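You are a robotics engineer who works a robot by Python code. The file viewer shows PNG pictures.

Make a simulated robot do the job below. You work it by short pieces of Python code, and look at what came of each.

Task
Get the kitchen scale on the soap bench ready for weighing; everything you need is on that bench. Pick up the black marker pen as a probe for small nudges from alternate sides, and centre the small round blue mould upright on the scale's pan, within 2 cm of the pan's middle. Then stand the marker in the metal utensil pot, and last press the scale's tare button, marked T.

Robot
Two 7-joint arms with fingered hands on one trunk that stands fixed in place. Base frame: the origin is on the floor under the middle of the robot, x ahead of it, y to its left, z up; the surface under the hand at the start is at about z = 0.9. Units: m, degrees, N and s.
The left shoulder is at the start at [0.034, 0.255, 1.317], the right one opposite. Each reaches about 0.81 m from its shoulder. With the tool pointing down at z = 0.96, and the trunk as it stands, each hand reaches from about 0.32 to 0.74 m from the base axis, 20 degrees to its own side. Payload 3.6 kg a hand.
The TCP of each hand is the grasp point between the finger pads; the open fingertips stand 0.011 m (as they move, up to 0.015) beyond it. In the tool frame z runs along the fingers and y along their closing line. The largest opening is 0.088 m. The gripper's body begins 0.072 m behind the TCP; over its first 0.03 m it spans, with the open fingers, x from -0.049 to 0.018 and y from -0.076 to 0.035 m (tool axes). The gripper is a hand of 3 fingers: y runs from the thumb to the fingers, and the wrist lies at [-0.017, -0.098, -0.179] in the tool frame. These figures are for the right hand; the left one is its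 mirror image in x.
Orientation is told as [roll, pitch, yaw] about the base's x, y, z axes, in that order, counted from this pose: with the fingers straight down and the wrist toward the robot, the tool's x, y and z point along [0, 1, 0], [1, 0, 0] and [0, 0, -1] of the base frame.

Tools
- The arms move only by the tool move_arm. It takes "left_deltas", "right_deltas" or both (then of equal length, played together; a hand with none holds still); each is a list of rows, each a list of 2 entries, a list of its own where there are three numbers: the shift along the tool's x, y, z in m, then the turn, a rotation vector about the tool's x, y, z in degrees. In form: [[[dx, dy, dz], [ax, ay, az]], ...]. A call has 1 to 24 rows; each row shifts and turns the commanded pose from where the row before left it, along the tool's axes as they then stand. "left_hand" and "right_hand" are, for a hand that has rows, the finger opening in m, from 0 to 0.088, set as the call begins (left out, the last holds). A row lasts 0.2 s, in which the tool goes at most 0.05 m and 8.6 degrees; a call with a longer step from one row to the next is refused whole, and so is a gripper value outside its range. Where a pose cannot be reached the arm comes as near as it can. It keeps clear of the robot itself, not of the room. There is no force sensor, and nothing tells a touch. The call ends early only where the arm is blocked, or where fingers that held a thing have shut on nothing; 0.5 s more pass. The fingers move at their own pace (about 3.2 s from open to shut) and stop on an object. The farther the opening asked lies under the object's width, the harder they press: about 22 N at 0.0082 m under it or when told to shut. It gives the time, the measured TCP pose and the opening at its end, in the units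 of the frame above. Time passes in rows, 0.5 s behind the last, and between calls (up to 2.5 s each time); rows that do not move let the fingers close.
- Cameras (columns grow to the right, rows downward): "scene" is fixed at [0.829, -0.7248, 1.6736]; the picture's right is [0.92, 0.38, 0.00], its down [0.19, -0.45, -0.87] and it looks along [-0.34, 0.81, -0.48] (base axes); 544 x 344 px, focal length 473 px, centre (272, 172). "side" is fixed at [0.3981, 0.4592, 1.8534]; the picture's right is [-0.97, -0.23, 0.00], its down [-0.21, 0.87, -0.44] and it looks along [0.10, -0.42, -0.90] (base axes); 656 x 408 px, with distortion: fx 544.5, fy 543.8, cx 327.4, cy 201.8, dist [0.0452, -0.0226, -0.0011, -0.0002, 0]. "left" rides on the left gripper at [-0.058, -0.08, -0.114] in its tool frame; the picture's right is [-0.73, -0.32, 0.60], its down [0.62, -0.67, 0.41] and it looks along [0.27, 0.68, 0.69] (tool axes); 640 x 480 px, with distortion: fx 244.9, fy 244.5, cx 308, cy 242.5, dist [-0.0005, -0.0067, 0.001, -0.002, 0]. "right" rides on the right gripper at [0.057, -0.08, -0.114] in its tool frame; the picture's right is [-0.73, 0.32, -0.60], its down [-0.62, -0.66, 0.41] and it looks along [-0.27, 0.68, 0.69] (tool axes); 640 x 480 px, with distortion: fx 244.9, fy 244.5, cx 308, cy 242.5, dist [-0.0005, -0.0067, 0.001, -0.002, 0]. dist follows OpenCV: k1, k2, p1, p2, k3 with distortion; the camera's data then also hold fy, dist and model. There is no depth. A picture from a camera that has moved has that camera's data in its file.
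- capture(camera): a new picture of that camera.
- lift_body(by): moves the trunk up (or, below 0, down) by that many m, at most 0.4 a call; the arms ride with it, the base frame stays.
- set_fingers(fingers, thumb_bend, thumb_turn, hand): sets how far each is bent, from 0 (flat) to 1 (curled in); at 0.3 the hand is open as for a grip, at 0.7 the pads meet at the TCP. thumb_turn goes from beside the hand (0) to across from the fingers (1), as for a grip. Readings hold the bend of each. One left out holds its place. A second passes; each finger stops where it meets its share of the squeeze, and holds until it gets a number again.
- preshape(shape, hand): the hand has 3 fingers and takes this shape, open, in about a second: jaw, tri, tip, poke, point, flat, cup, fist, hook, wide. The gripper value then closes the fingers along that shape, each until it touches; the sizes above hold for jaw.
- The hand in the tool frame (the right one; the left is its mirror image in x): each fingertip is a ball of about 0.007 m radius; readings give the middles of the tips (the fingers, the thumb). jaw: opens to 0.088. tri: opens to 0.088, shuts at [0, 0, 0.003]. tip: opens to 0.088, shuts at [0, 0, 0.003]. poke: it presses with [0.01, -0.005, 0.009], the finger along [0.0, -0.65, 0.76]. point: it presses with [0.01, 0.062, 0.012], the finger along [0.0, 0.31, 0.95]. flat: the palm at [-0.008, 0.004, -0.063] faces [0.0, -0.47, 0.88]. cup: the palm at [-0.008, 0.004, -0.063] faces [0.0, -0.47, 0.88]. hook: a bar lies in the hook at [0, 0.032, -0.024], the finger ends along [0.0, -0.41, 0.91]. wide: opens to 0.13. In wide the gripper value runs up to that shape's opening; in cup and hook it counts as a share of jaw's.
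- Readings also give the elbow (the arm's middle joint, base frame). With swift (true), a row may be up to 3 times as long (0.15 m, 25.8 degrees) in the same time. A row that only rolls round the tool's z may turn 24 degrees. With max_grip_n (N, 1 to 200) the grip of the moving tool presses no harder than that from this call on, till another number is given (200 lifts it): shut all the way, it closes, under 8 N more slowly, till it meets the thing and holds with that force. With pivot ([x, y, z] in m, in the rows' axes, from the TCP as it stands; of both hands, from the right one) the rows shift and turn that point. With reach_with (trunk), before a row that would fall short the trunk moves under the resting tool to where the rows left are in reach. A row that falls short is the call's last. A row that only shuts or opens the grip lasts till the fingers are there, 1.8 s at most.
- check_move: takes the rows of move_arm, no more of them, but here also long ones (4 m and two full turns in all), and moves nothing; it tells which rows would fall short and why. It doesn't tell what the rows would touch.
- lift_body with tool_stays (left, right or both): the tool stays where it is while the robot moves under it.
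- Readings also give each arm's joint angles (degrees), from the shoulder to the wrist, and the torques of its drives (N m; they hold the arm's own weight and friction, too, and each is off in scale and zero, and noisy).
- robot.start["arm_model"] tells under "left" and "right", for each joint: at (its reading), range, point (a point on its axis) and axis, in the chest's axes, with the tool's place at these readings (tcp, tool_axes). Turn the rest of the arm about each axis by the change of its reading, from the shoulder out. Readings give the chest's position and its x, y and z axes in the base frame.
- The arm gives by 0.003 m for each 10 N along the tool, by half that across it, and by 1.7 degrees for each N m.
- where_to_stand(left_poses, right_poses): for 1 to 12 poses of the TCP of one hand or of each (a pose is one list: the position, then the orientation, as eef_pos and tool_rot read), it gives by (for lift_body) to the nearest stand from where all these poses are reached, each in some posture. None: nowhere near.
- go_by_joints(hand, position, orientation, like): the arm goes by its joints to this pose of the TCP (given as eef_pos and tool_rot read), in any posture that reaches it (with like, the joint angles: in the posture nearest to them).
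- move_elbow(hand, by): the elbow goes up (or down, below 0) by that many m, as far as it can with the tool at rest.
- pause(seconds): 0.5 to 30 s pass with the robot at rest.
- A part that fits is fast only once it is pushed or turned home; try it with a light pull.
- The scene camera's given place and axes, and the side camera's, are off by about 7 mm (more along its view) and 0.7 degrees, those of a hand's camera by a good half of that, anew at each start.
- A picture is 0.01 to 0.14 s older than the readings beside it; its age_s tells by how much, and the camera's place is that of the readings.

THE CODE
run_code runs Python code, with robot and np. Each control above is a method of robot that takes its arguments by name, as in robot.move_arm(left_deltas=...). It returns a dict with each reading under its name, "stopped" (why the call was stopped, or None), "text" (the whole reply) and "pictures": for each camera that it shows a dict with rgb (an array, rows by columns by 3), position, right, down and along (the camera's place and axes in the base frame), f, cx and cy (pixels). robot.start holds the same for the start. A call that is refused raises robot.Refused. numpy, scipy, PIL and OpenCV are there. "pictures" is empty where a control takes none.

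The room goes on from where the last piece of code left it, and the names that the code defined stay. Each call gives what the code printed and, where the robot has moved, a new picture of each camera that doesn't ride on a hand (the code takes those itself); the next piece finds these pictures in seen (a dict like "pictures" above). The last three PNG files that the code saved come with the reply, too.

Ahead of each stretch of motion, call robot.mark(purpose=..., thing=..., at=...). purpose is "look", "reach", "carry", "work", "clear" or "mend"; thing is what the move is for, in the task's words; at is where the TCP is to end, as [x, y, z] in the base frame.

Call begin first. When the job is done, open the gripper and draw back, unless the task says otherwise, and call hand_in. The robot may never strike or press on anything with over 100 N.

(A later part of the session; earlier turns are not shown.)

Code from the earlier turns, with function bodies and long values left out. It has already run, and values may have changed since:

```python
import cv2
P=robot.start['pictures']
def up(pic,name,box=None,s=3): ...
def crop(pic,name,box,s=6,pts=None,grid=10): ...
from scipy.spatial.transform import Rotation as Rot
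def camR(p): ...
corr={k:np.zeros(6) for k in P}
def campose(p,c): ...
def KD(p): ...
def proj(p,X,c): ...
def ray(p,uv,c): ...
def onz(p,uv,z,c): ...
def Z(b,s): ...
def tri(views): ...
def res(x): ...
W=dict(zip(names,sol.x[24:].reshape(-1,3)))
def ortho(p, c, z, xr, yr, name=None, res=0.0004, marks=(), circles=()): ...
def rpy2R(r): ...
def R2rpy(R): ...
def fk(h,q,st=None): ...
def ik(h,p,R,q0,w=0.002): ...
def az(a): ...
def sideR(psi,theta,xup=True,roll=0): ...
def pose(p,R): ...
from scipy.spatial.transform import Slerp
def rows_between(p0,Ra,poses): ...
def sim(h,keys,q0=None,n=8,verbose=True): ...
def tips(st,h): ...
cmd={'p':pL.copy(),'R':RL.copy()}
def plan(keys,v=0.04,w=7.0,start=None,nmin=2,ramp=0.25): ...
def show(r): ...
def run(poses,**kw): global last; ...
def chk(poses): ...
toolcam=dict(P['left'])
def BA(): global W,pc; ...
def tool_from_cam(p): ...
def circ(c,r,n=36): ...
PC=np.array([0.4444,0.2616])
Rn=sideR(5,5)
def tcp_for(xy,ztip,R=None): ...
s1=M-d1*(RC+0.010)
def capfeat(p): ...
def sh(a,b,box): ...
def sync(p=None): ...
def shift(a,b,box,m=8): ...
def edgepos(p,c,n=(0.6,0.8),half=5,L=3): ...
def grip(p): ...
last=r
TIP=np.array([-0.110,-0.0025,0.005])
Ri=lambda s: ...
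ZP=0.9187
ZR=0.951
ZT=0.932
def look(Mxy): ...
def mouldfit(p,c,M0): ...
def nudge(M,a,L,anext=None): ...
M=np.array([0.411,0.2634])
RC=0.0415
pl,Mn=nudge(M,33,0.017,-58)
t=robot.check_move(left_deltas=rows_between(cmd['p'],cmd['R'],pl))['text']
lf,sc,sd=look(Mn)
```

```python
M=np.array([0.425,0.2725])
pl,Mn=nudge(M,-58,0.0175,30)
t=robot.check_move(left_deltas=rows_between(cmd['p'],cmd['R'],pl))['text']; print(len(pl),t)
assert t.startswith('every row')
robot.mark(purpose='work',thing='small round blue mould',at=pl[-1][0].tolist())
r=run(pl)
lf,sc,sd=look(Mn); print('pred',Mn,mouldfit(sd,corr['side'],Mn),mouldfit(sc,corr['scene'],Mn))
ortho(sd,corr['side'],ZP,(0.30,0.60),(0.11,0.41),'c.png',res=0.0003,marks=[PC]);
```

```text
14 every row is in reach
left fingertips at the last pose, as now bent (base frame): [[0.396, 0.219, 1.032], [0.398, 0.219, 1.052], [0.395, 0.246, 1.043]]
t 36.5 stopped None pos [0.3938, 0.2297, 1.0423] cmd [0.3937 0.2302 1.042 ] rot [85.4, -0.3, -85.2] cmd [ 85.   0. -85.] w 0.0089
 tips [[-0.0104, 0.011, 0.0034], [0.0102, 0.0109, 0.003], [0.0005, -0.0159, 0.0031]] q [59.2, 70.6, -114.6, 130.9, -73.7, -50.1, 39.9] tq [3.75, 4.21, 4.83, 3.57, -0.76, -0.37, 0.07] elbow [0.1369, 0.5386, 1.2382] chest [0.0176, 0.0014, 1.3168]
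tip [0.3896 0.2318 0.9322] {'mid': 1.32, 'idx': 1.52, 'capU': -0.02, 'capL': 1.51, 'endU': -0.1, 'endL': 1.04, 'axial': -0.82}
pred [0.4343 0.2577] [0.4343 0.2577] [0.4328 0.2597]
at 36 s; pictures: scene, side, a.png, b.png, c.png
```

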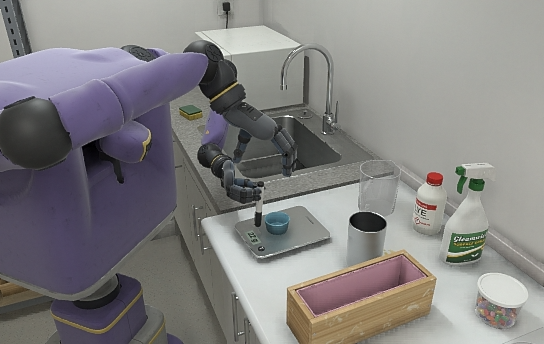

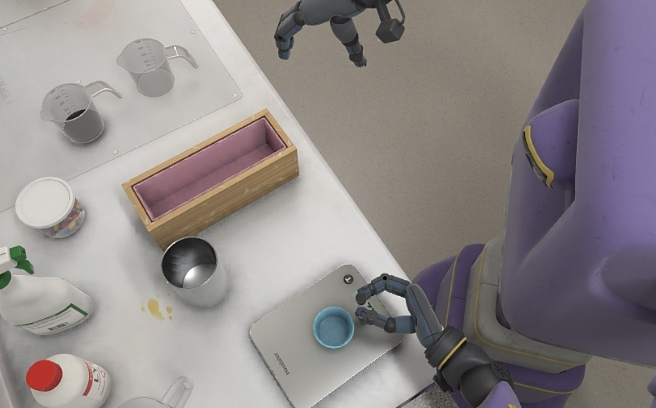

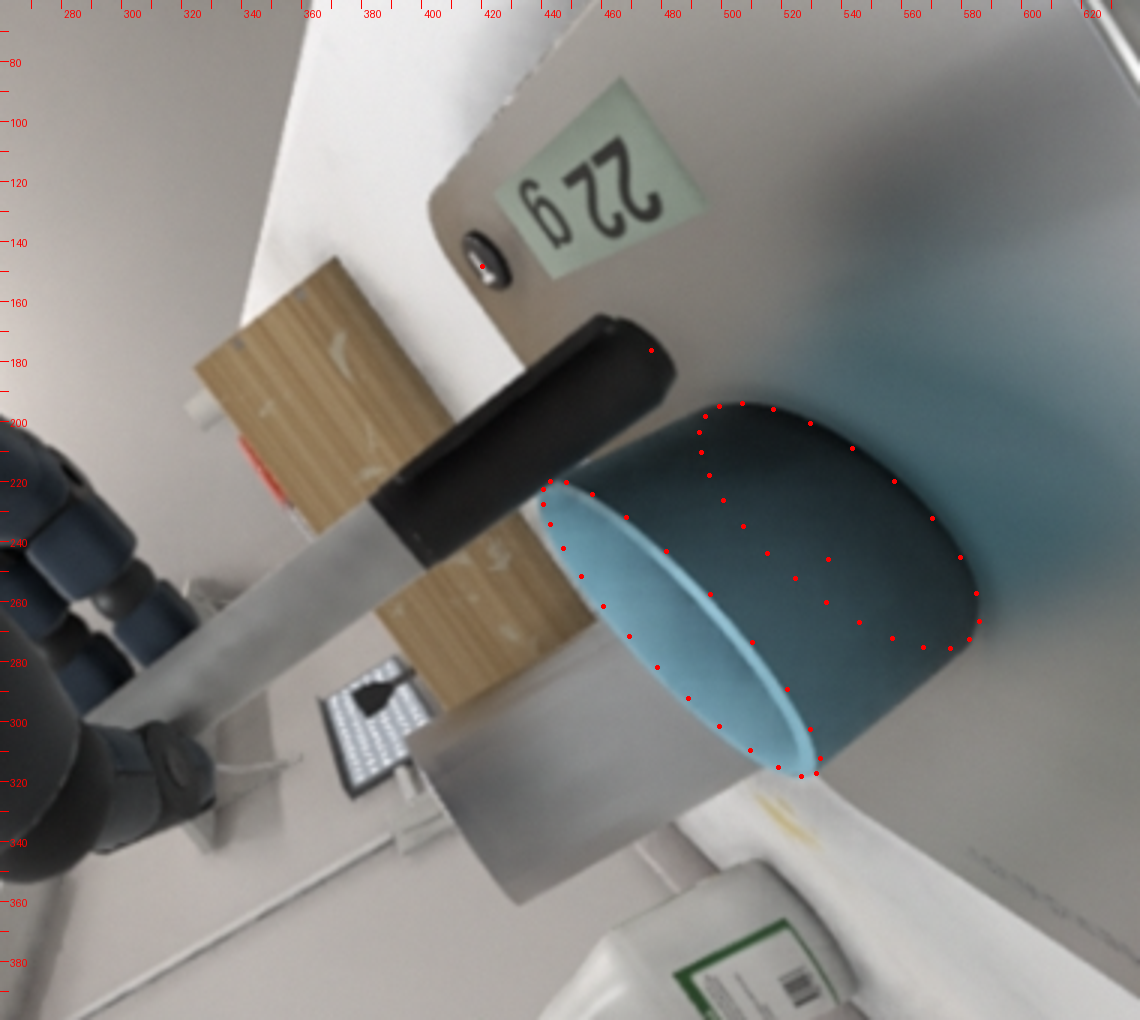

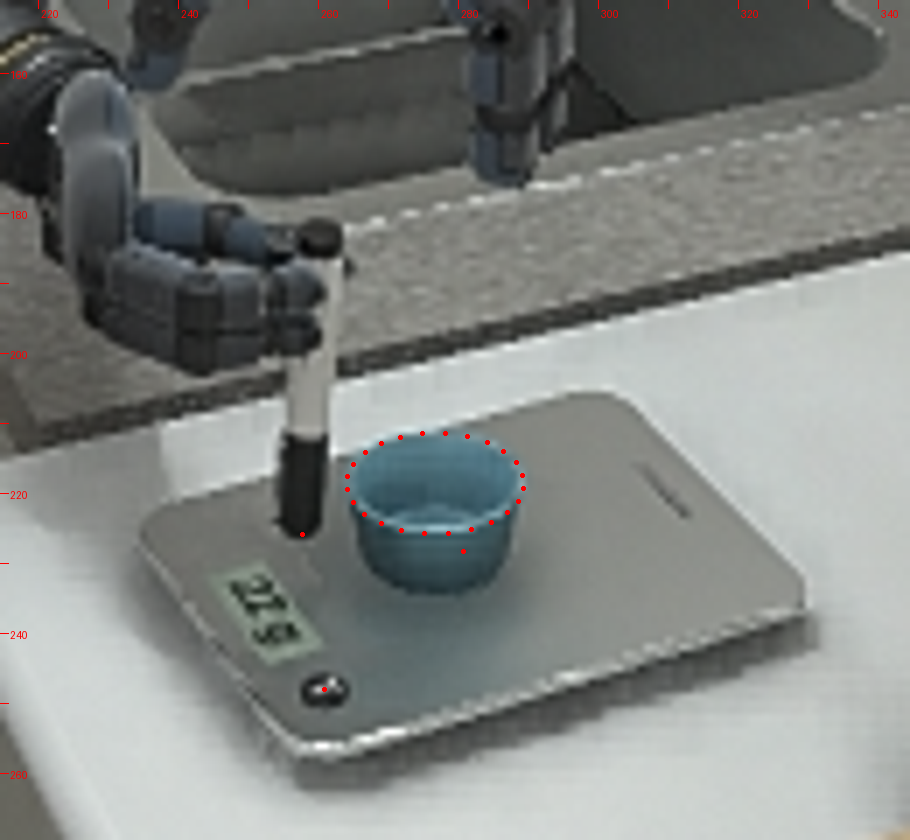

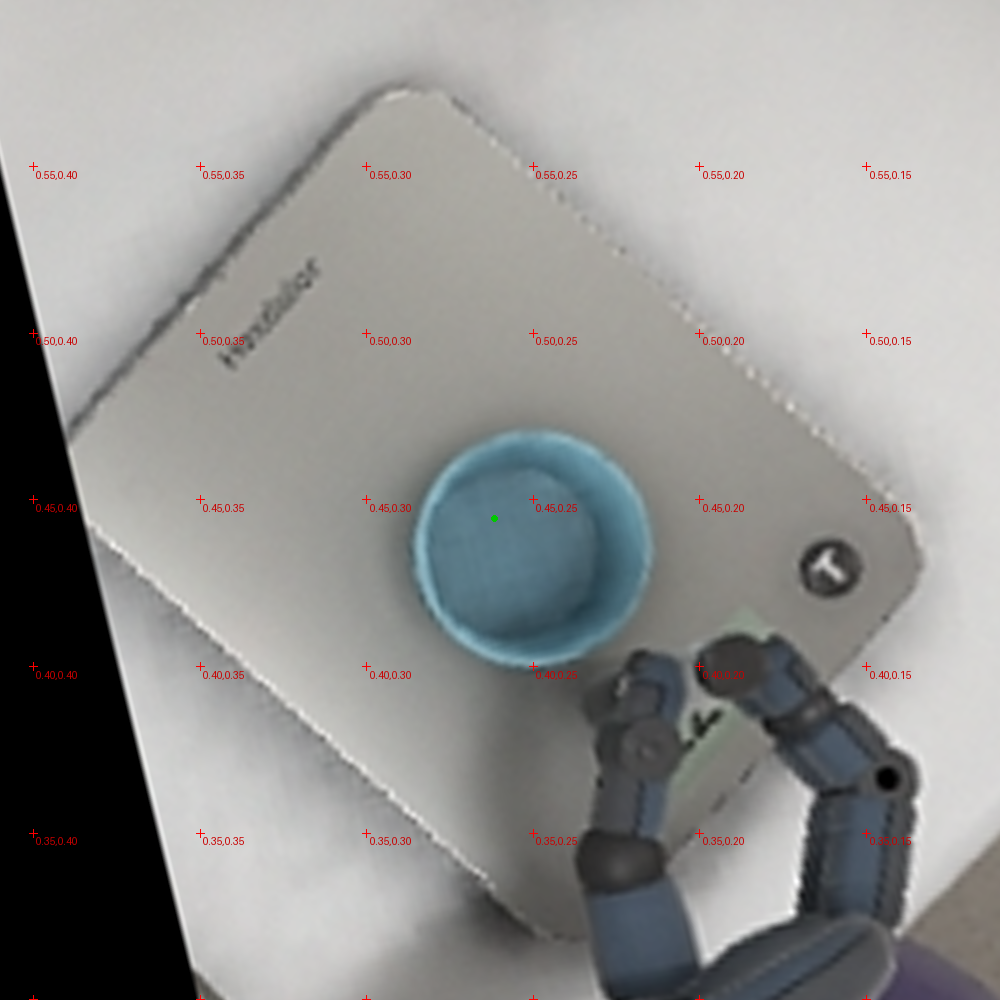

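```python
M=np.array([0.434,0.2578])
pl,Mn=nudge(M,32,0.016)
d=az(32)[:2]
pl+=[(tcp_for(Mn-d*(RC+g),z),Rn) for g,z in ((0.001,ZT),(0.006,ZT+0.002),(0.010,ZT+0.012),(0.011,ZT+0.026),(0.011,ZT+0.034))]
t=robot.check_move(left_deltas=rows_between(cmd['p'],cmd['R'],pl))['text']; print(len(pl),t)
assert t.startswith('every row')
robot.mark(purpose='work',thing='small round blue mould',at=pl[-1][0].tolist())
r=run(pl)
lf,sc,sd=look(Mn); M=mouldfit(sd,corr['side'],Mn); print('pred',Mn,M,mouldfit(sc,corr['scene'],Mn),'off',np.linalg.norm(M-PC))
ortho(sd,corr['side'],1.0248,(0.60,0.76),(0.15,0.31),'a.png',res=0.0002,circles=[(0.678,0.2267,0.0445),(0.678,0.2267,0.042)]);
```

```text
11 every row is in reach
left fingertips at the last pose, as now bent (base frame): [[0.409, 0.225, 1.066], [0.41, 0.225, 1.086], [0.407, 0.252, 1.077]]
t 38.9 stopped None pos [0.4053, 0.2381, 1.0756] cmd [0.4062 0.2362 1.076 ] rot [85.3, -0.5, -85.2] cmd [ 85.   0. -85.] w 0.0089
 tips [[-0.0104, 0.011, 0.0034], [0.0102, 0.0109, 0.003], [0.0005, -0.0159, 0.0031]] q [64.9, 74.6, -113.8, 134.5, -68.8, -45.5, 38.8] tq [4.03, 3.95, 4.95, 3.44, -0.62, -0.38, 0.05] elbow [0.1235, 0.5488, 1.2599] chest [0.0177, 0.0011, 1.3168]
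tip [0.4011 0.2377 0.965 ] {'mid': 1.39, 'idx': 1.57, 'capU': 0.0, 'capL': 1.52, 'endU': -0.1, 'endL': 1.13, 'axial': -0.89}
pred [0.4476 0.2663] [0.4471 0.2658] [0.4461 0.2683] off 0.0049582187630387384
at 39 s; pictures: scene, side, b.png, c.png, a.png
```

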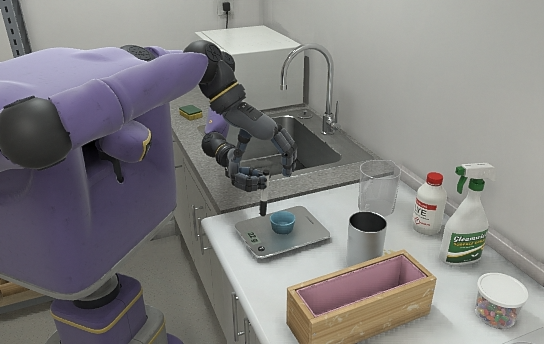

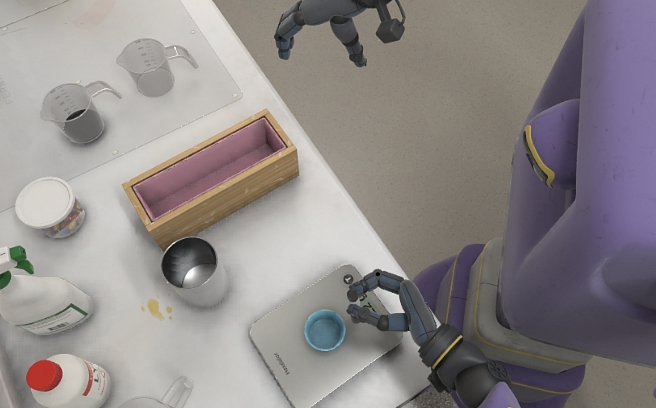

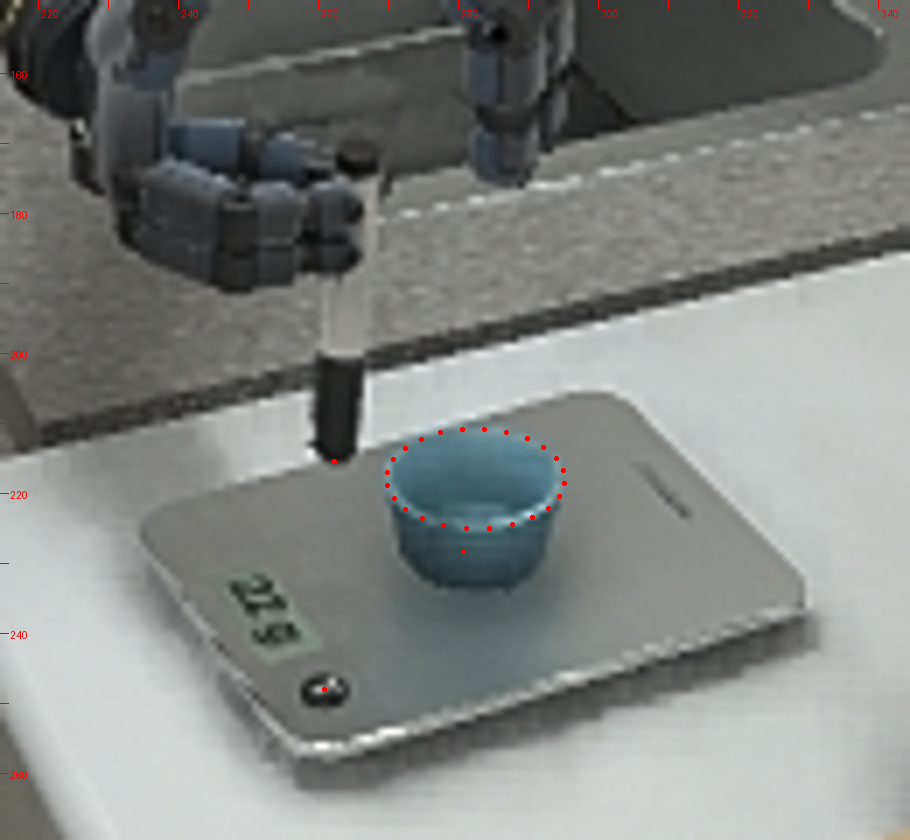

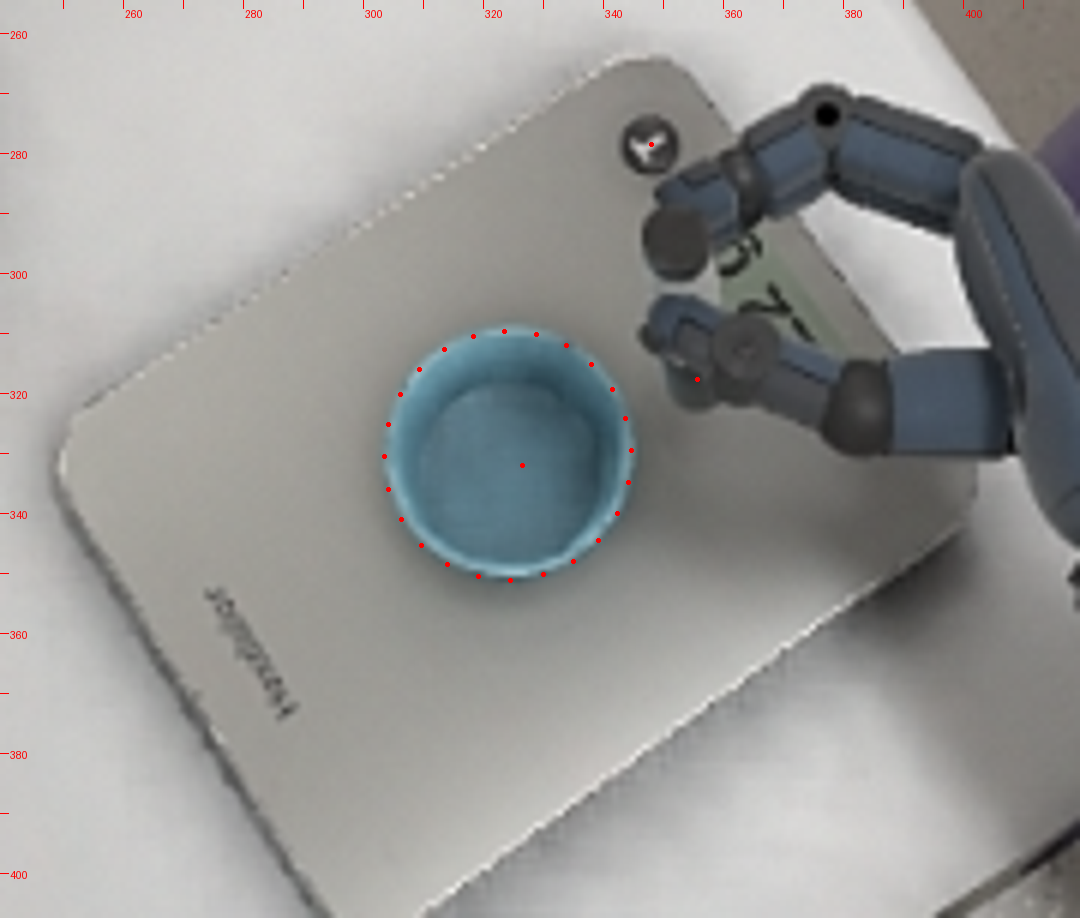

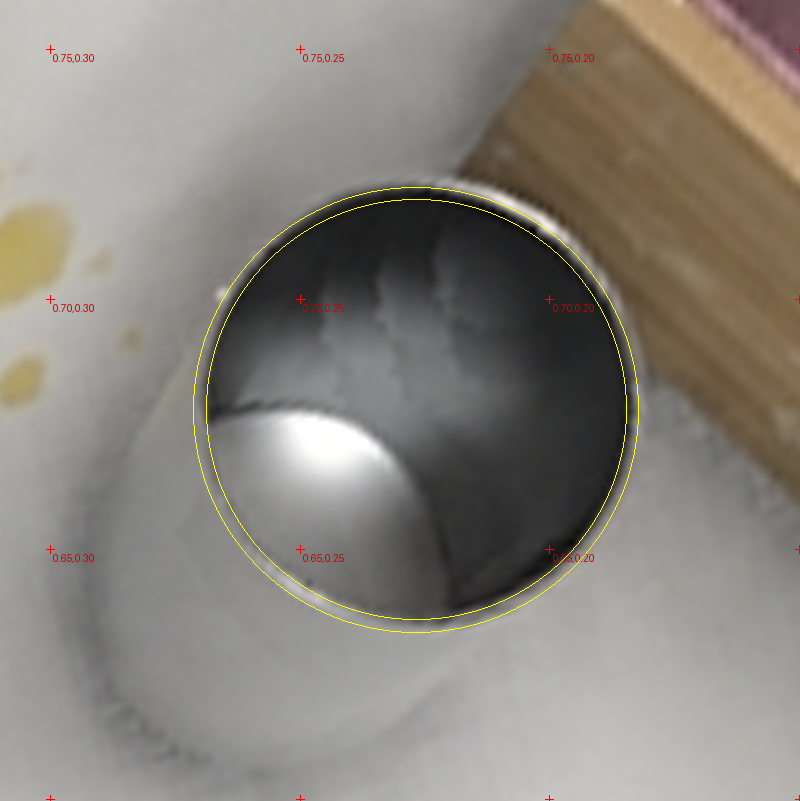

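```python
t_,R=tool_from_cam(lf); t_=(t_+cmd['p'])/2; k6=Z((240,255),6)
def totool(px,x):
    o,d=ray(sd,[k6(*px)],corr['side']); o=R.T@(o-t_); d=R.T@d[0]; return o+d*(x-o[0])/d[0]
F=np.array([totool(p,0.012) for p in [(695,205),(740,180),(825,125),(985,185)]]); TH=np.array([totool(p,0.002) for p in [(682,322),(745,350),(860,400),(1000,400)]])
print(F,TH,'marker top',totool((677,243),0.024))
F-= [0,F[0,1]-0.011,F[0,2]-0.003]; TH-=[0,TH[0,1]+0.016,TH[0,2]-0.003]
def handpts(op=0.0):
    P_=[];r_=[]
    for ch,xs,rs,sg in ((F,[-0.0104,-0.0104,-0.0104,-0.010],[0.008,0.009,0.011,0.012],1),(TH,[0,-0.002,-0.005,-0.007],[0.009,0.011,0.014,0.015],-1)):
        c=ch.copy(); c[:,0]=xs; c[:,1]+=sg*op*np.array([1,0.8,0.45,0])
        for i in range(3):
            for s in np.linspace(0,1,8): P_.append(c[i]*(1-s)+c[i+1]*s); r_.append(rs[i]*(1-s)+rs[i+1]*s)
    for y in np.linspace(-0.04,0.02,6): P_.append([-0.006,y,-0.085]); r_.append(0.015)
    return np.array(P_),np.array(r_)
POT=np.array([0.679,0.2263]); ZRIM=1.0252
def wall(X):
    rr=np.linalg.norm(X[:,:2]-POT,axis=1); return np.hypot(np.maximum(np.abs(rr-0.0443)-0.0013,0),np.maximum(X[:,2]-ZRIM,0))
HP,HR=[np.concatenate(a) for a in zip(handpts(0),handpts(0.007))]
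MP=np.linspace(TIP,[0.024,-0.0025,0.003],12)
def clear(p,R): return (wall(p+HP@R.T)-HR).min(), (0.043-np.linalg.norm((p+MP@R.T)[:,:2]-POT,axis=1)-0.0087).min()
for th in (5,15,20,25,28):
    R=sideR(10,th); best=None
    for dx in np.arange(-0.02,0.03,0.002):
        for dy in np.arange(-0.012,0.013,0.002):
            for z in np.arange(1.01,1.06,0.001):
                p=np.r_[POT+[dx,dy],z]; a,b=clear(p,R)
                if b<0.006: break
                if a>0.004:
                    if best is None or z<best[0][2]: best=(p,a,b)
                    break
    if best: print(th,best,'tip',best[0]+R@TIP,'cam',best[0]+R@toolcam['position'])
```

```text
[[ 0.012   0.0099  0.0028]
 [ 0.012   0.0175 -0.0072]
 [ 0.012   0.0339 -0.026 ]
 [ 0.012   0.0237 -0.0657]] [[ 0.002  -0.0164  0.0029]
 [ 0.002  -0.0212 -0.0129]
 [ 0.002  -0.0295 -0.0414]
 [ 0.002  -0.0251 -0.074 ]] marker top [ 0.024  -0.0034  0.005 ]
5 (array([0.687 , 0.2383, 1.047 ]), np.float64(0.004175977202577064), np.float64(0.014465056517192567)) tip [0.682 0.24  0.937] cam [0.5566 0.2962 0.9996]
15 (array([0.693 , 0.2383, 1.038 ]), np.float64(0.004063480088116026), np.float64(0.00663561600681736)) tip [0.6693 0.2367 0.9305] cam [0.5563 0.2951 1.0119]
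20 (array([0.685 , 0.2383, 1.038 ]), np.float64(0.004014196255682655), np.float64(0.006054502748307818)) tip [0.6521 0.235  0.9329] cam [0.5465 0.2948 1.0229]
25 (array([0.693 , 0.2283, 1.039 ]), np.float64(0.004198662729214148), np.float64(0.006403551852073398)) tip [0.6512 0.2235 0.9372] cam [0.5537 0.2847 1.035 ]
at 39 s; pictures: none, as the robot has not moved
```

```python
from scipy.optimize import differential_evolution
def cost(v):
    R=sideR(10,v[0],True,v[1]); p=np.r_[POT+v[2:4],v[4]]; a,b=clear(p,R)
    return (p+R@TIP)[2]+20*max(0,0.004-a)+20*max(0,0.006-b)
o=differential_evolution(cost,[(0,30),(-25,25),(-.03,.03),(-.03,.03),(1.0,1.06)],seed=1,tol=1e-5,maxiter=300)
v=o.x; Rpot=sideR(10,v[0],True,v[1]); Ppot=np.r_[POT+v[2:4],v[4]]; print(v,clear(Ppot,Rpot),Ppot,Ppot+Rpot@TIP)
# above the pot: tip over the pot's centre, 2 cm above the rim
Pab=np.r_[POT+[-0.003,0.003],ZRIM+0.02]-Rpot@TIP
sl=Slerp([0,1],Rot.from_matrix([Rn,Rpot]))
pl=plan([([0.47,0.236,1.14],sl(0.35).as_matrix()),([0.62,0.234,1.175],sl(0.85).as_matrix()),(Pab,Rpot)],v=0.028,w=5)
pl=pl[:-2]+[(Pab+[0,0,-0.002],Rpot)]+[(Pab+(Ppot-Pab)*s,Rpot) for s in (0.15,0.33,0.51,0.66,0.76,0.8)]
for p,R in pl: print(np.round(p,3),'tip',np.round(p+R@TIP,3),'marker-wall %.3f'%(wall(p+MP@R.T).min()-0.009),'hand %.3f'%clear(p,R)[0])
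print(len(pl),robot.check_move(left_deltas=rows_between(cmd['p'],cmd['R'],pl+[(Ppot,Rpot)]))['text'])
```

```text
[15.034   0.0907  0.0149  0.0118  1.0377] (np.float64(0.004000625208836239), np.float64(0.006008707660210312)) [0.6939 0.2381 1.0377] [0.6701 0.2366 0.9302]
[0.41  0.236 1.082] tip [0.405 0.238 0.972] marker-wall 0.215 hand 0.216
[0.418 0.236 1.093] tip [0.412 0.238 0.983] marker-wall 0.208 hand 0.211
[0.431 0.236 1.109] tip [0.423 0.238 0.999] marker-wall 0.198 hand 0.204
[0.451 0.236 1.128] tip [0.441 0.237 1.018] marker-wall 0.182 hand 0.193
[0.474 0.236 1.142] tip [0.463 0.237 1.032] marker-wall 0.162 hand 0.180
[0.5   0.236 1.152] tip [0.486 0.236 1.043] marker-wall 0.139 hand 0.166
[0.526 0.236 1.16 ] tip [0.511 0.236 1.051] marker-wall 0.116 hand 0.154
[0.553 0.235 1.167] tip [0.536 0.235 1.058] marker-wall 0.094 hand 0.144
[0.58  0.235 1.172] tip [0.561 0.234 1.063] marker-wall 0.073 hand 0.137
[0.607 0.234 1.175] tip [0.587 0.234 1.066] marker-wall 0.053 hand 0.133
[0.635 0.234 1.174] tip [0.613 0.233 1.066] marker-wall 0.037 hand 0.130
[0.662 0.233 1.168] tip [0.639 0.231 1.06 ] marker-wall 0.026 hand 0.126
[0.681 0.232 1.161] tip [0.658 0.23  1.053] marker-wall 0.026 hand 0.120
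[0.7   0.231 1.151] tip [0.676 0.229 1.043] marker-wall 0.034 hand 0.108
[0.699 0.232 1.135] tip [0.675 0.23  1.028] marker-wall 0.028 hand 0.093
[0.698 0.233 1.115] tip [0.674 0.232 1.007] marker-wall 0.027 hand 0.073
[0.697 0.234 1.094] tip [0.673 0.233 0.987] marker-wall 0.025 hand 0.053
[0.696 0.236 1.077] tip [0.672 0.234 0.969] marker-wall 0.021 hand 0.038
[0.695 0.236 1.065] tip [0.672 0.235 0.958] marker-wall 0.019 hand 0.027
[0.695 0.237 1.061] tip [0.671 0.235 0.953] marker-wall 0.018 hand 0.023
20 every row is in reach
left fingertips at the last pose, as now bent (base frame): [[0.696, 0.227, 1.029], [0.701, 0.228, 1.049], [0.694, 0.254, 1.04]]
at 39 s; pictures: scene, side
```

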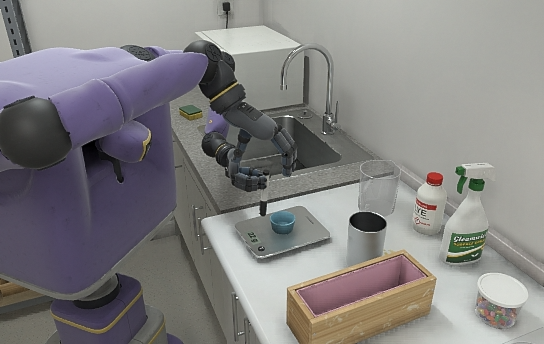

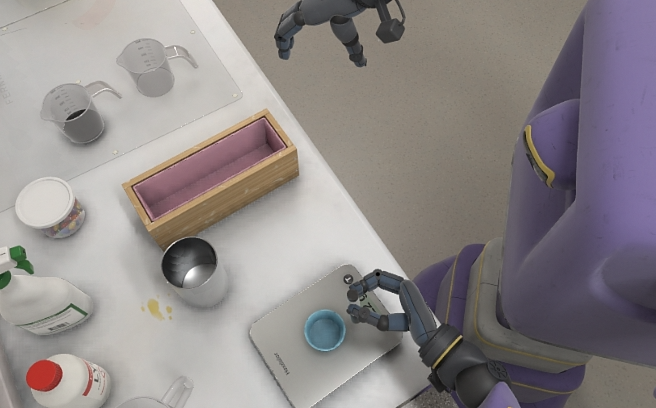

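```python
robot.mark(purpose='carry',thing='black marker pen',at=Ppot.tolist())
r=run(pl)
def lookpot():
    l=robot.capture(camera='left')['pictures']['left']; s=robot.capture(camera='scene')['pictures']['scene']; d=robot.capture(camera='side')['pictures']['side']
    t_,R=tool_from_cam(l); print('tcp',t_,'tip',t_+R@TIP,grip(l))
    pts=np.r_[circ([*POT,ZRIM],0.0443,24),tips(last,'left')]
    crop(l,'a.png',(160,100,520,420),s=3,pts=proj(l,pts,corr['left']))
    crop(s,'b.png',(290,160,410,280),s=7,pts=proj(s,pts,corr['scene']))
    crop(d,'c.png',(140,215,290,335),s=7,pts=proj(d,pts,corr['side']))
    return l,s,d
lf,sc,sd=lookpot()
```

```text
t 43.6 stopped None pos [0.6957, 0.236, 1.0618] cmd [0.6951 0.2366 1.0607] rot [75.1, -0.2, -79.9] cmd [ 75.    0.1 -80. ] w 0.0089
 tips [[-0.0104, 0.011, 0.0034], [0.0102, 0.0109, 0.003], [0.0005, -0.0159, 0.0031]] q [63.8, 40.6, -79.1, 74.7, -32.3, -6.4, 24.1] tq [9.75, 3.18, 7.24, 1.72, -0.07, -0.2, 0.05] elbow [0.2612, 0.4339, 1.2004] chest [0.0177, 0.0009, 1.3177]
tcp [0.694  0.2349 1.0612] tip [0.6706 0.2331 0.9536] {'mid': 1.36, 'idx': 1.56, 'capU': -1.32, 'capL': -0.98, 'endU': -1.75, 'endL': 1.61, 'axial': -2.18}
at 44 s; pictures: scene, side, a.png, b.png, c.png
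```

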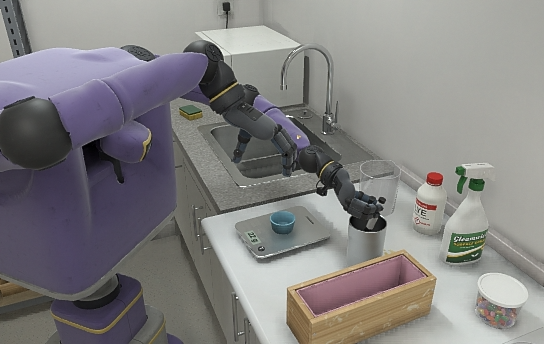

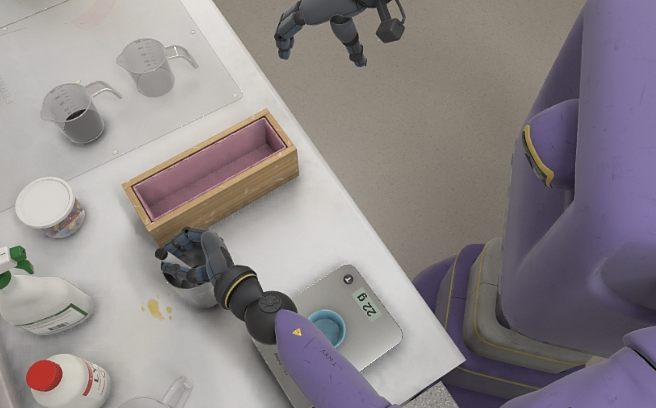

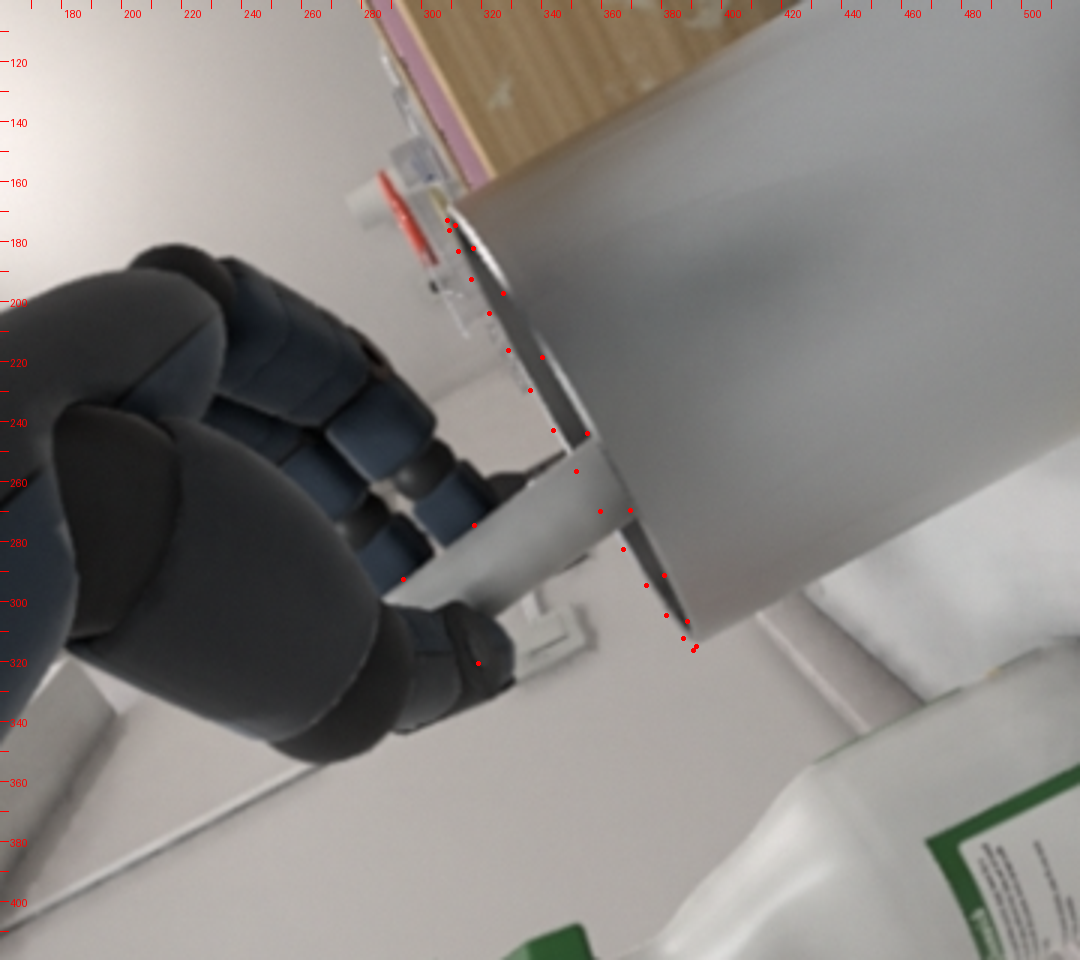

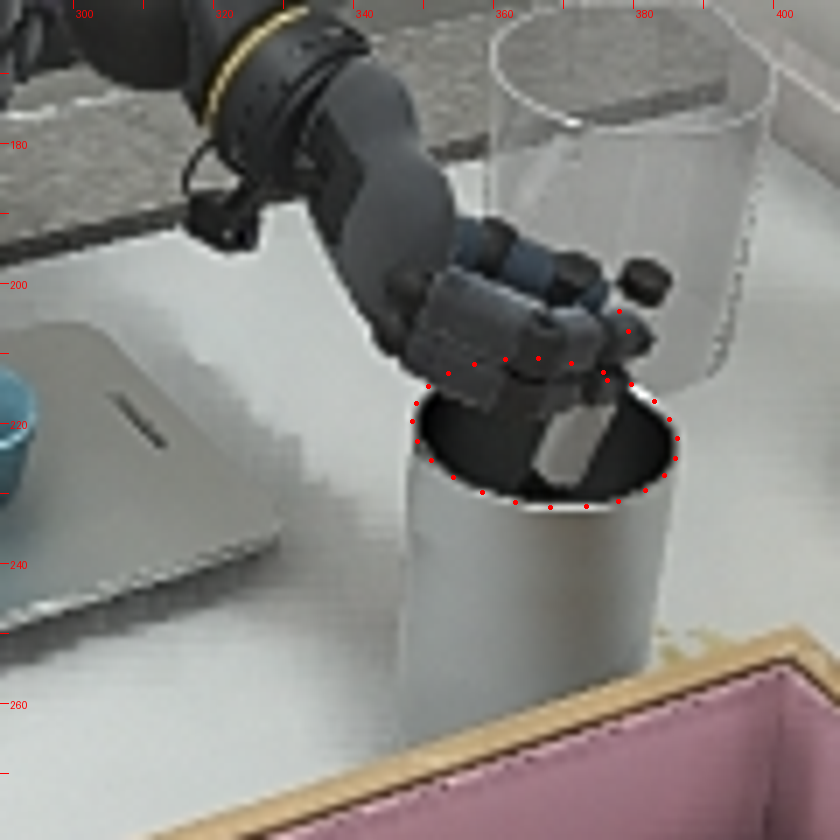

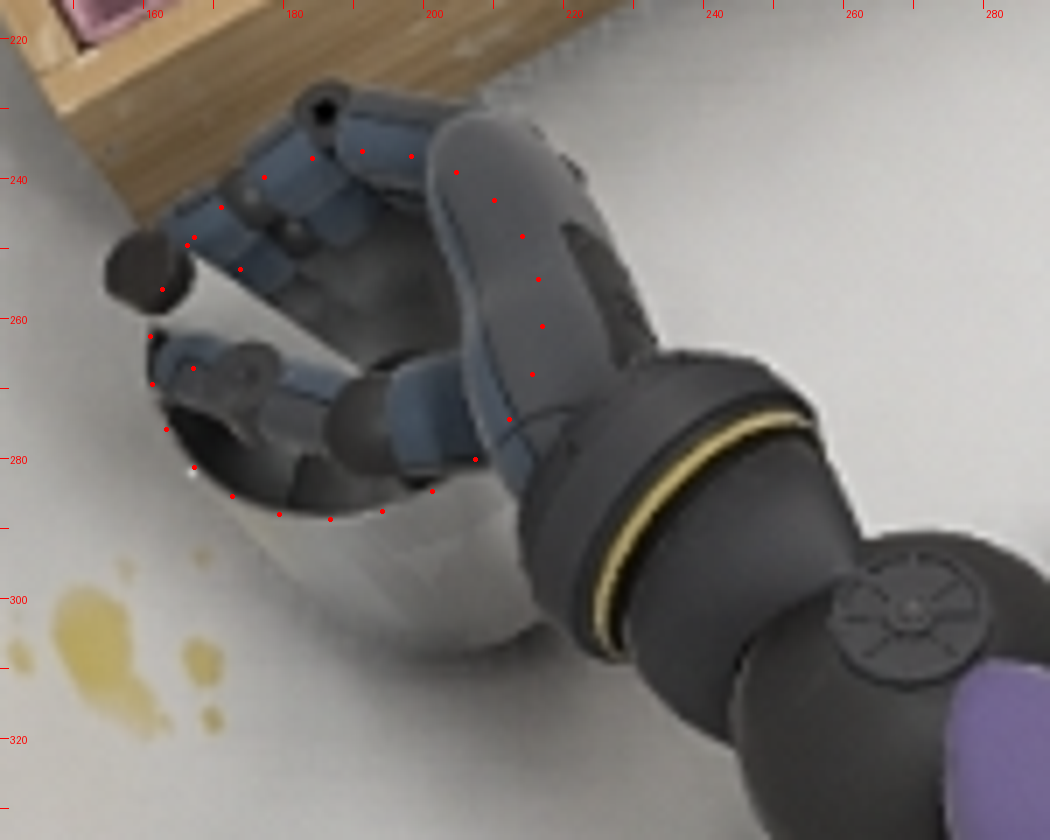

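```python
Ppot=np.array([0.6935,0.2375,1.037])
r=run(plan([(Ppot,Rpot)],v=0.008))
robot.mark(purpose='clear',thing='black marker pen',at=Ppot.tolist())
r=run([(Ppot,Rpot)],left_hand=0.027)
lf,sc,sd=lookpot()
```

```text
t 44.8 stopped None pos [0.6919, 0.2371, 1.0399] cmd [0.6935 0.2375 1.037 ] rot [75.1, -0.2, -79.9] cmd [ 75.    0.1 -80. ] w 0.0089
 tips [[-0.0104, 0.011, 0.0034], [0.0102, 0.0109, 0.003], [0.0005, -0.0159, 0.0031]] q [57.8, 38.6, -72.2, 71.9, -36.3, -3.9, 22.5] tq [9.51, 2.55, 7.44, 2.04, -0.17, -0.08, 0.02] elbow [0.2546, 0.4263, 1.1759] chest [0.0177, 0.0009, 1.3177]
t 46.0 stopped None pos [0.6922, 0.2367, 1.0402] cmd [0.6935 0.2375 1.037 ] rot [75.1, -0.2, -79.9] cmd [ 75.    0.1 -80. ] w 0.0257
 tips [[-0.0103, 0.0211, 0.0041], [0.0097, 0.0201, 0.0044], [0.0004, -0.0219, 0.0035]] q [57.8, 38.5, -72.3, 71.8, -36.3, -3.9, 22.5] tq [9.22, 3.27, 7.04, 2.28, -0.05, -0.15, 0.07] elbow [0.2546, 0.4263, 1.1759] chest [0.0177, 0.0008, 1.3177]
tcp [0.6933 0.2377 1.0403] tip [0.6701 0.2357 0.9327] {'mid': -3.72, 'idx': 0.19, 'capU': -3.9, 'capL': 0.31, 'endU': -0.76, 'endL': 1.06, 'axial': 1.18}
at 46 s; pictures: scene, side, a.png, b.png, c.png
```

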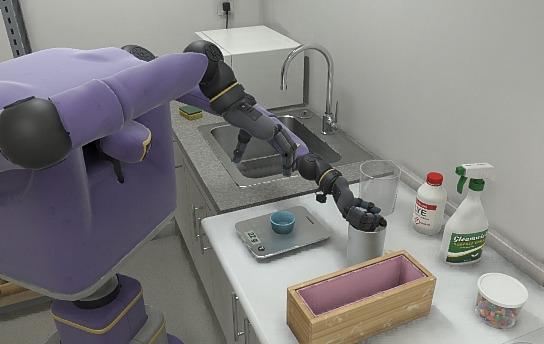

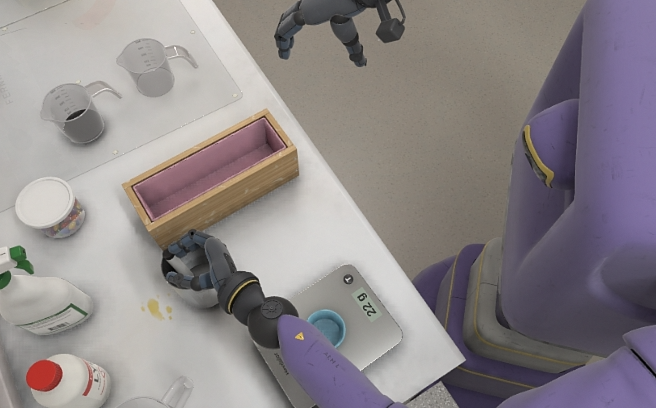

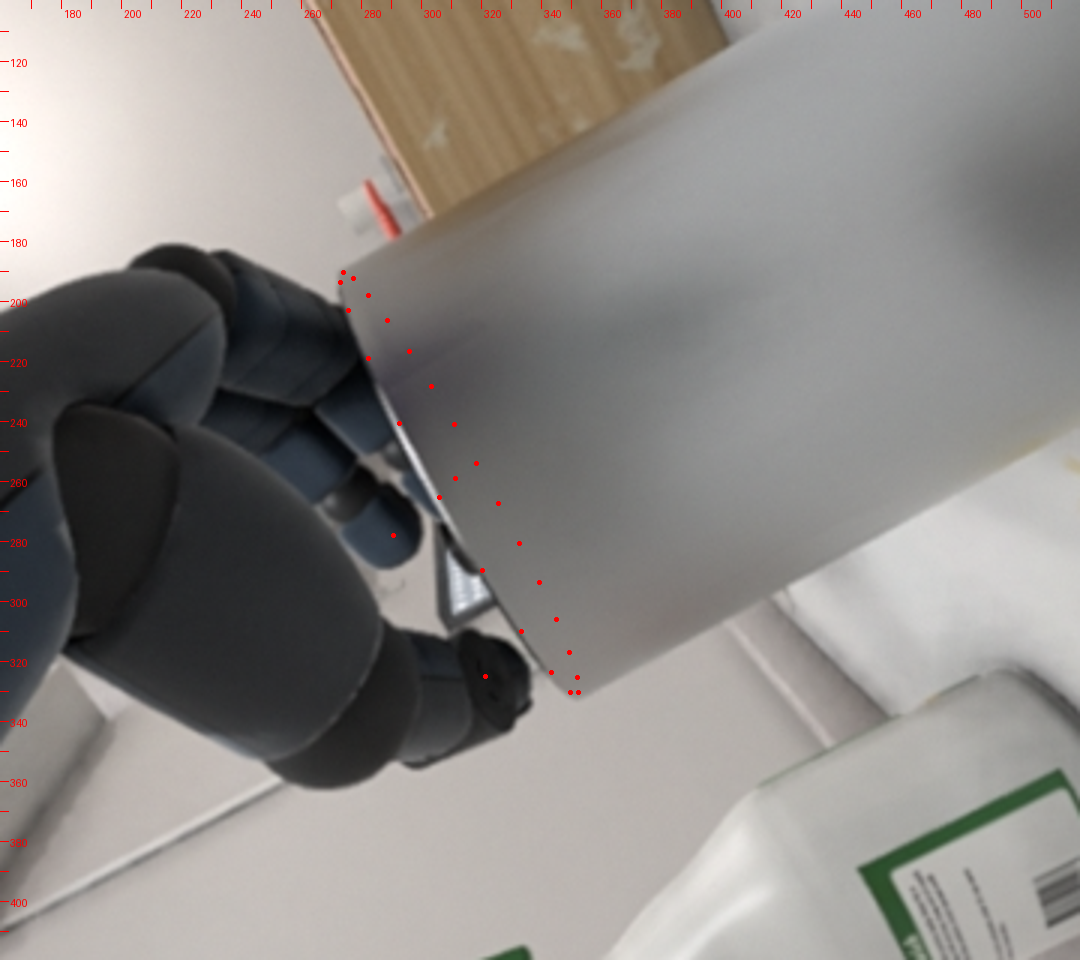

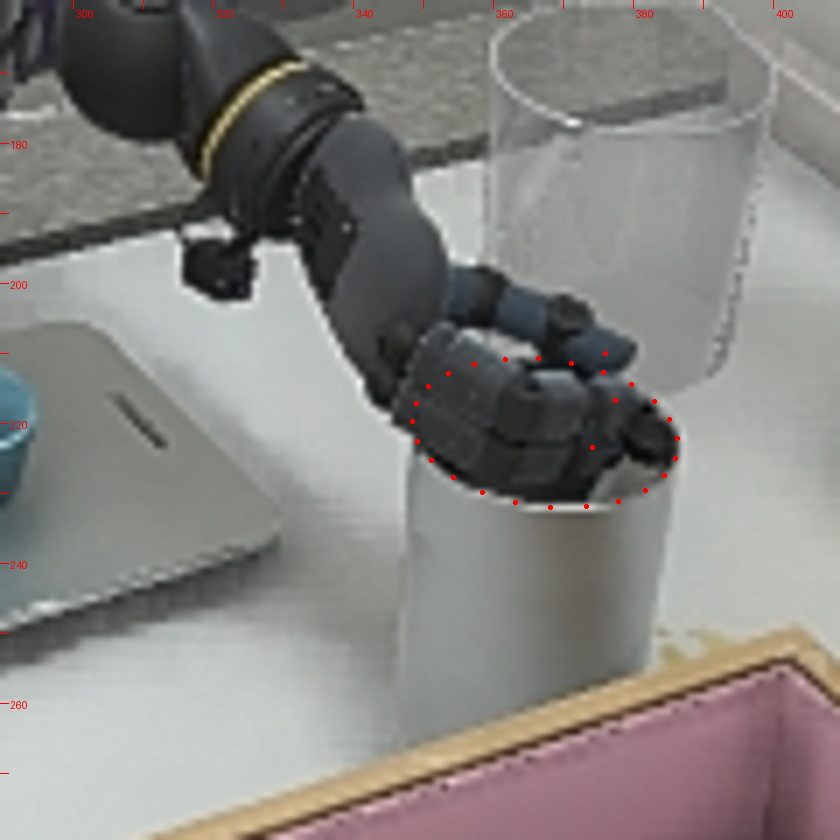

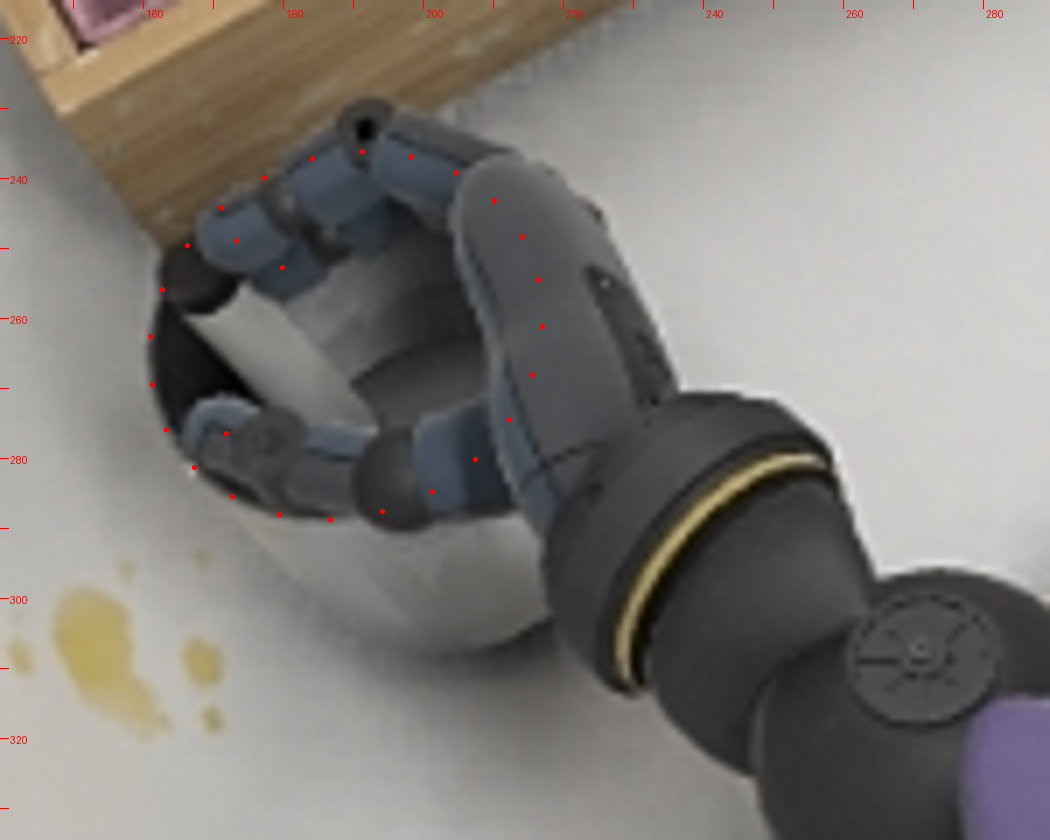

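```python
BT=W['T'].copy(); Rt=rpy2R([0,12,-40]); PT=np.array([-0.01,0.062,0.012])
Pover=BT+[0,0,0.035]-Rt@PT
sl=Slerp([0,1],Rot.from_matrix([Rpot,Rt]))
pl=plan([(Ppot+[-0.004,0,0.045],Rpot),([0.60,0.232,1.10],sl(0.3).as_matrix()),([0.45,0.21,1.04],sl(0.8).as_matrix()),(Pover,Rt)],v=0.035,w=7.5)
for p,R in pl: print(np.round(p,3),'cam',np.round(p+R@toolcam['position'],3),'hand %.3f'%clear(p,R)[0])
t=robot.check_move(left_deltas=rows_between(cmd['p'],cmd['R'],pl+[(Pover-[0,0,0.04],Rt)]))['text']; print(len(pl),t)
assert t.startswith('every row')
robot.mark(purpose='reach',thing="scale's tare button",at=Pover.tolist())
r=run(pl)
if r['stopped'] is None:
    r=robot.preshape(shape='point',hand='left'); last=r; show(r); print(tips(last,'left'))
def lookT():
    l=robot.capture(camera='left')['pictures']['left']; s=robot.capture(camera='scene')['pictures']['scene']; d=robot.capture(camera='side')['pictures']['side']
    t_,R=tool_from_cam(l); print('tcp',t_,'index',t_+R@np.array(last['left_fingertips'][0]),tips(last,'left')[0],'button',BT)
    pts=np.r_[[BT],tips(last,'left')[:1]]
    crop(l,'a.png',(160,120,520,420),s=3,pts=proj(l,pts,corr['left']))
    crop(s,'b.png',(215,170,405,280),s=7,pts=proj(s,pts,corr['scene']))
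    crop(d,'c.png',(150,215,430,400),s=5,pts=proj(d,pts,corr['side']))
    return l,s,d
lf,sc,sd=lookT()
```

```text
[0.693 0.238 1.045] cam [0.557 0.294 1.019] hand 0.009
[0.693 0.238 1.062] cam [0.556 0.294 1.036] hand 0.024
[0.689 0.237 1.083] cam [0.551 0.293 1.059] hand 0.045
[0.673 0.237 1.091] cam [0.531 0.284 1.079] hand 0.054
[0.647 0.235 1.097] cam [0.501 0.273 1.097] hand 0.054
[0.617 0.233 1.099] cam [0.47  0.263 1.113] hand 0.058
[0.591 0.231 1.1  ] cam [0.445 0.253 1.127] hand 0.069
[0.567 0.228 1.096] cam [0.423 0.243 1.137] hand 0.081
[0.543 0.224 1.089] cam [0.403 0.233 1.143] hand 0.096
[0.518 0.22  1.078] cam [0.384 0.223 1.146] hand 0.113
[0.494 0.216 1.066] cam [0.368 0.214 1.147] hand 0.133
[0.47  0.212 1.052] cam [0.353 0.207 1.146] hand 0.153
[0.447 0.21  1.038] cam [0.339 0.202 1.143] hand 0.169
[0.423 0.208 1.017] cam [0.327 0.199 1.133] hand 0.186
[0.407 0.207 0.999] cam [0.319 0.197 1.121] hand 0.199
[0.396 0.206 0.986] cam [0.315 0.197 1.112] hand 0.207
[0.391 0.206 0.98 ] cam [0.312 0.197 1.108] hand 0.210
17 every row is in reach
left fingertips at the last pose, as now bent (base frame): [[0.4, 0.185, 0.932], [0.412, 0.2, 0.932], [0.374, 0.22, 0.942]]
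t 49.8 stopped None pos [0.3915, 0.2051, 0.9787] cmd [0.391  0.2059 0.9799] rot [0.0, 12.0, -39.9] cmd [ -0.  12. -40.] w 0.0261
 tips [[-0.0103, 0.0211, 0.0041], [0.0097, 0.0201, 0.0044], [0.0004, -0.0219, 0.0035]] q [95.4, 52.4, -122.9, 120.7, 56.1, -42.9, 43.0] tq [7.04, 0.19, 6.3, 0.47, -0.13, 0.32, 0.02] elbow [0.2437, 0.489, 1.3151] chest [0.0175, 0.0008, 1.3173]
t 51.4 stopped None pos [0.3915, 0.2051, 0.979] cmd [0.391  0.2059 0.9799] rot [0.0, 12.0, -39.9] cmd [ -0.  12. -40.] w 0.0825
 tips [[-0.0105, 0.0194, 0.0072], [0.0101, 0.0195, 0.0079], [-0.0202, 0.0251, -0.0201]] q [95.4, 52.4, -122.9, 120.7, 56.1, -42.9, 43.0] tq [7.06, -0.15, 6.55, 0.31, -0.16, 0.25, 0.05] elbow [0.2437, 0.489, 1.3151] chest [0.0173, 0.0009, 1.3173]
[[0.3982 0.1858 0.9679]
 [0.4114 0.2017 0.9672]
 [0.4006 0.1712 0.9934]]
tcp [0.3913 0.2057 0.9799] index [0.398  0.1864 0.9688] [0.3982 0.1858 0.9679] button [0.4291 0.1609 0.9202]
at 51 s; pictures: scene, side, a.png, b.png, c.png
```

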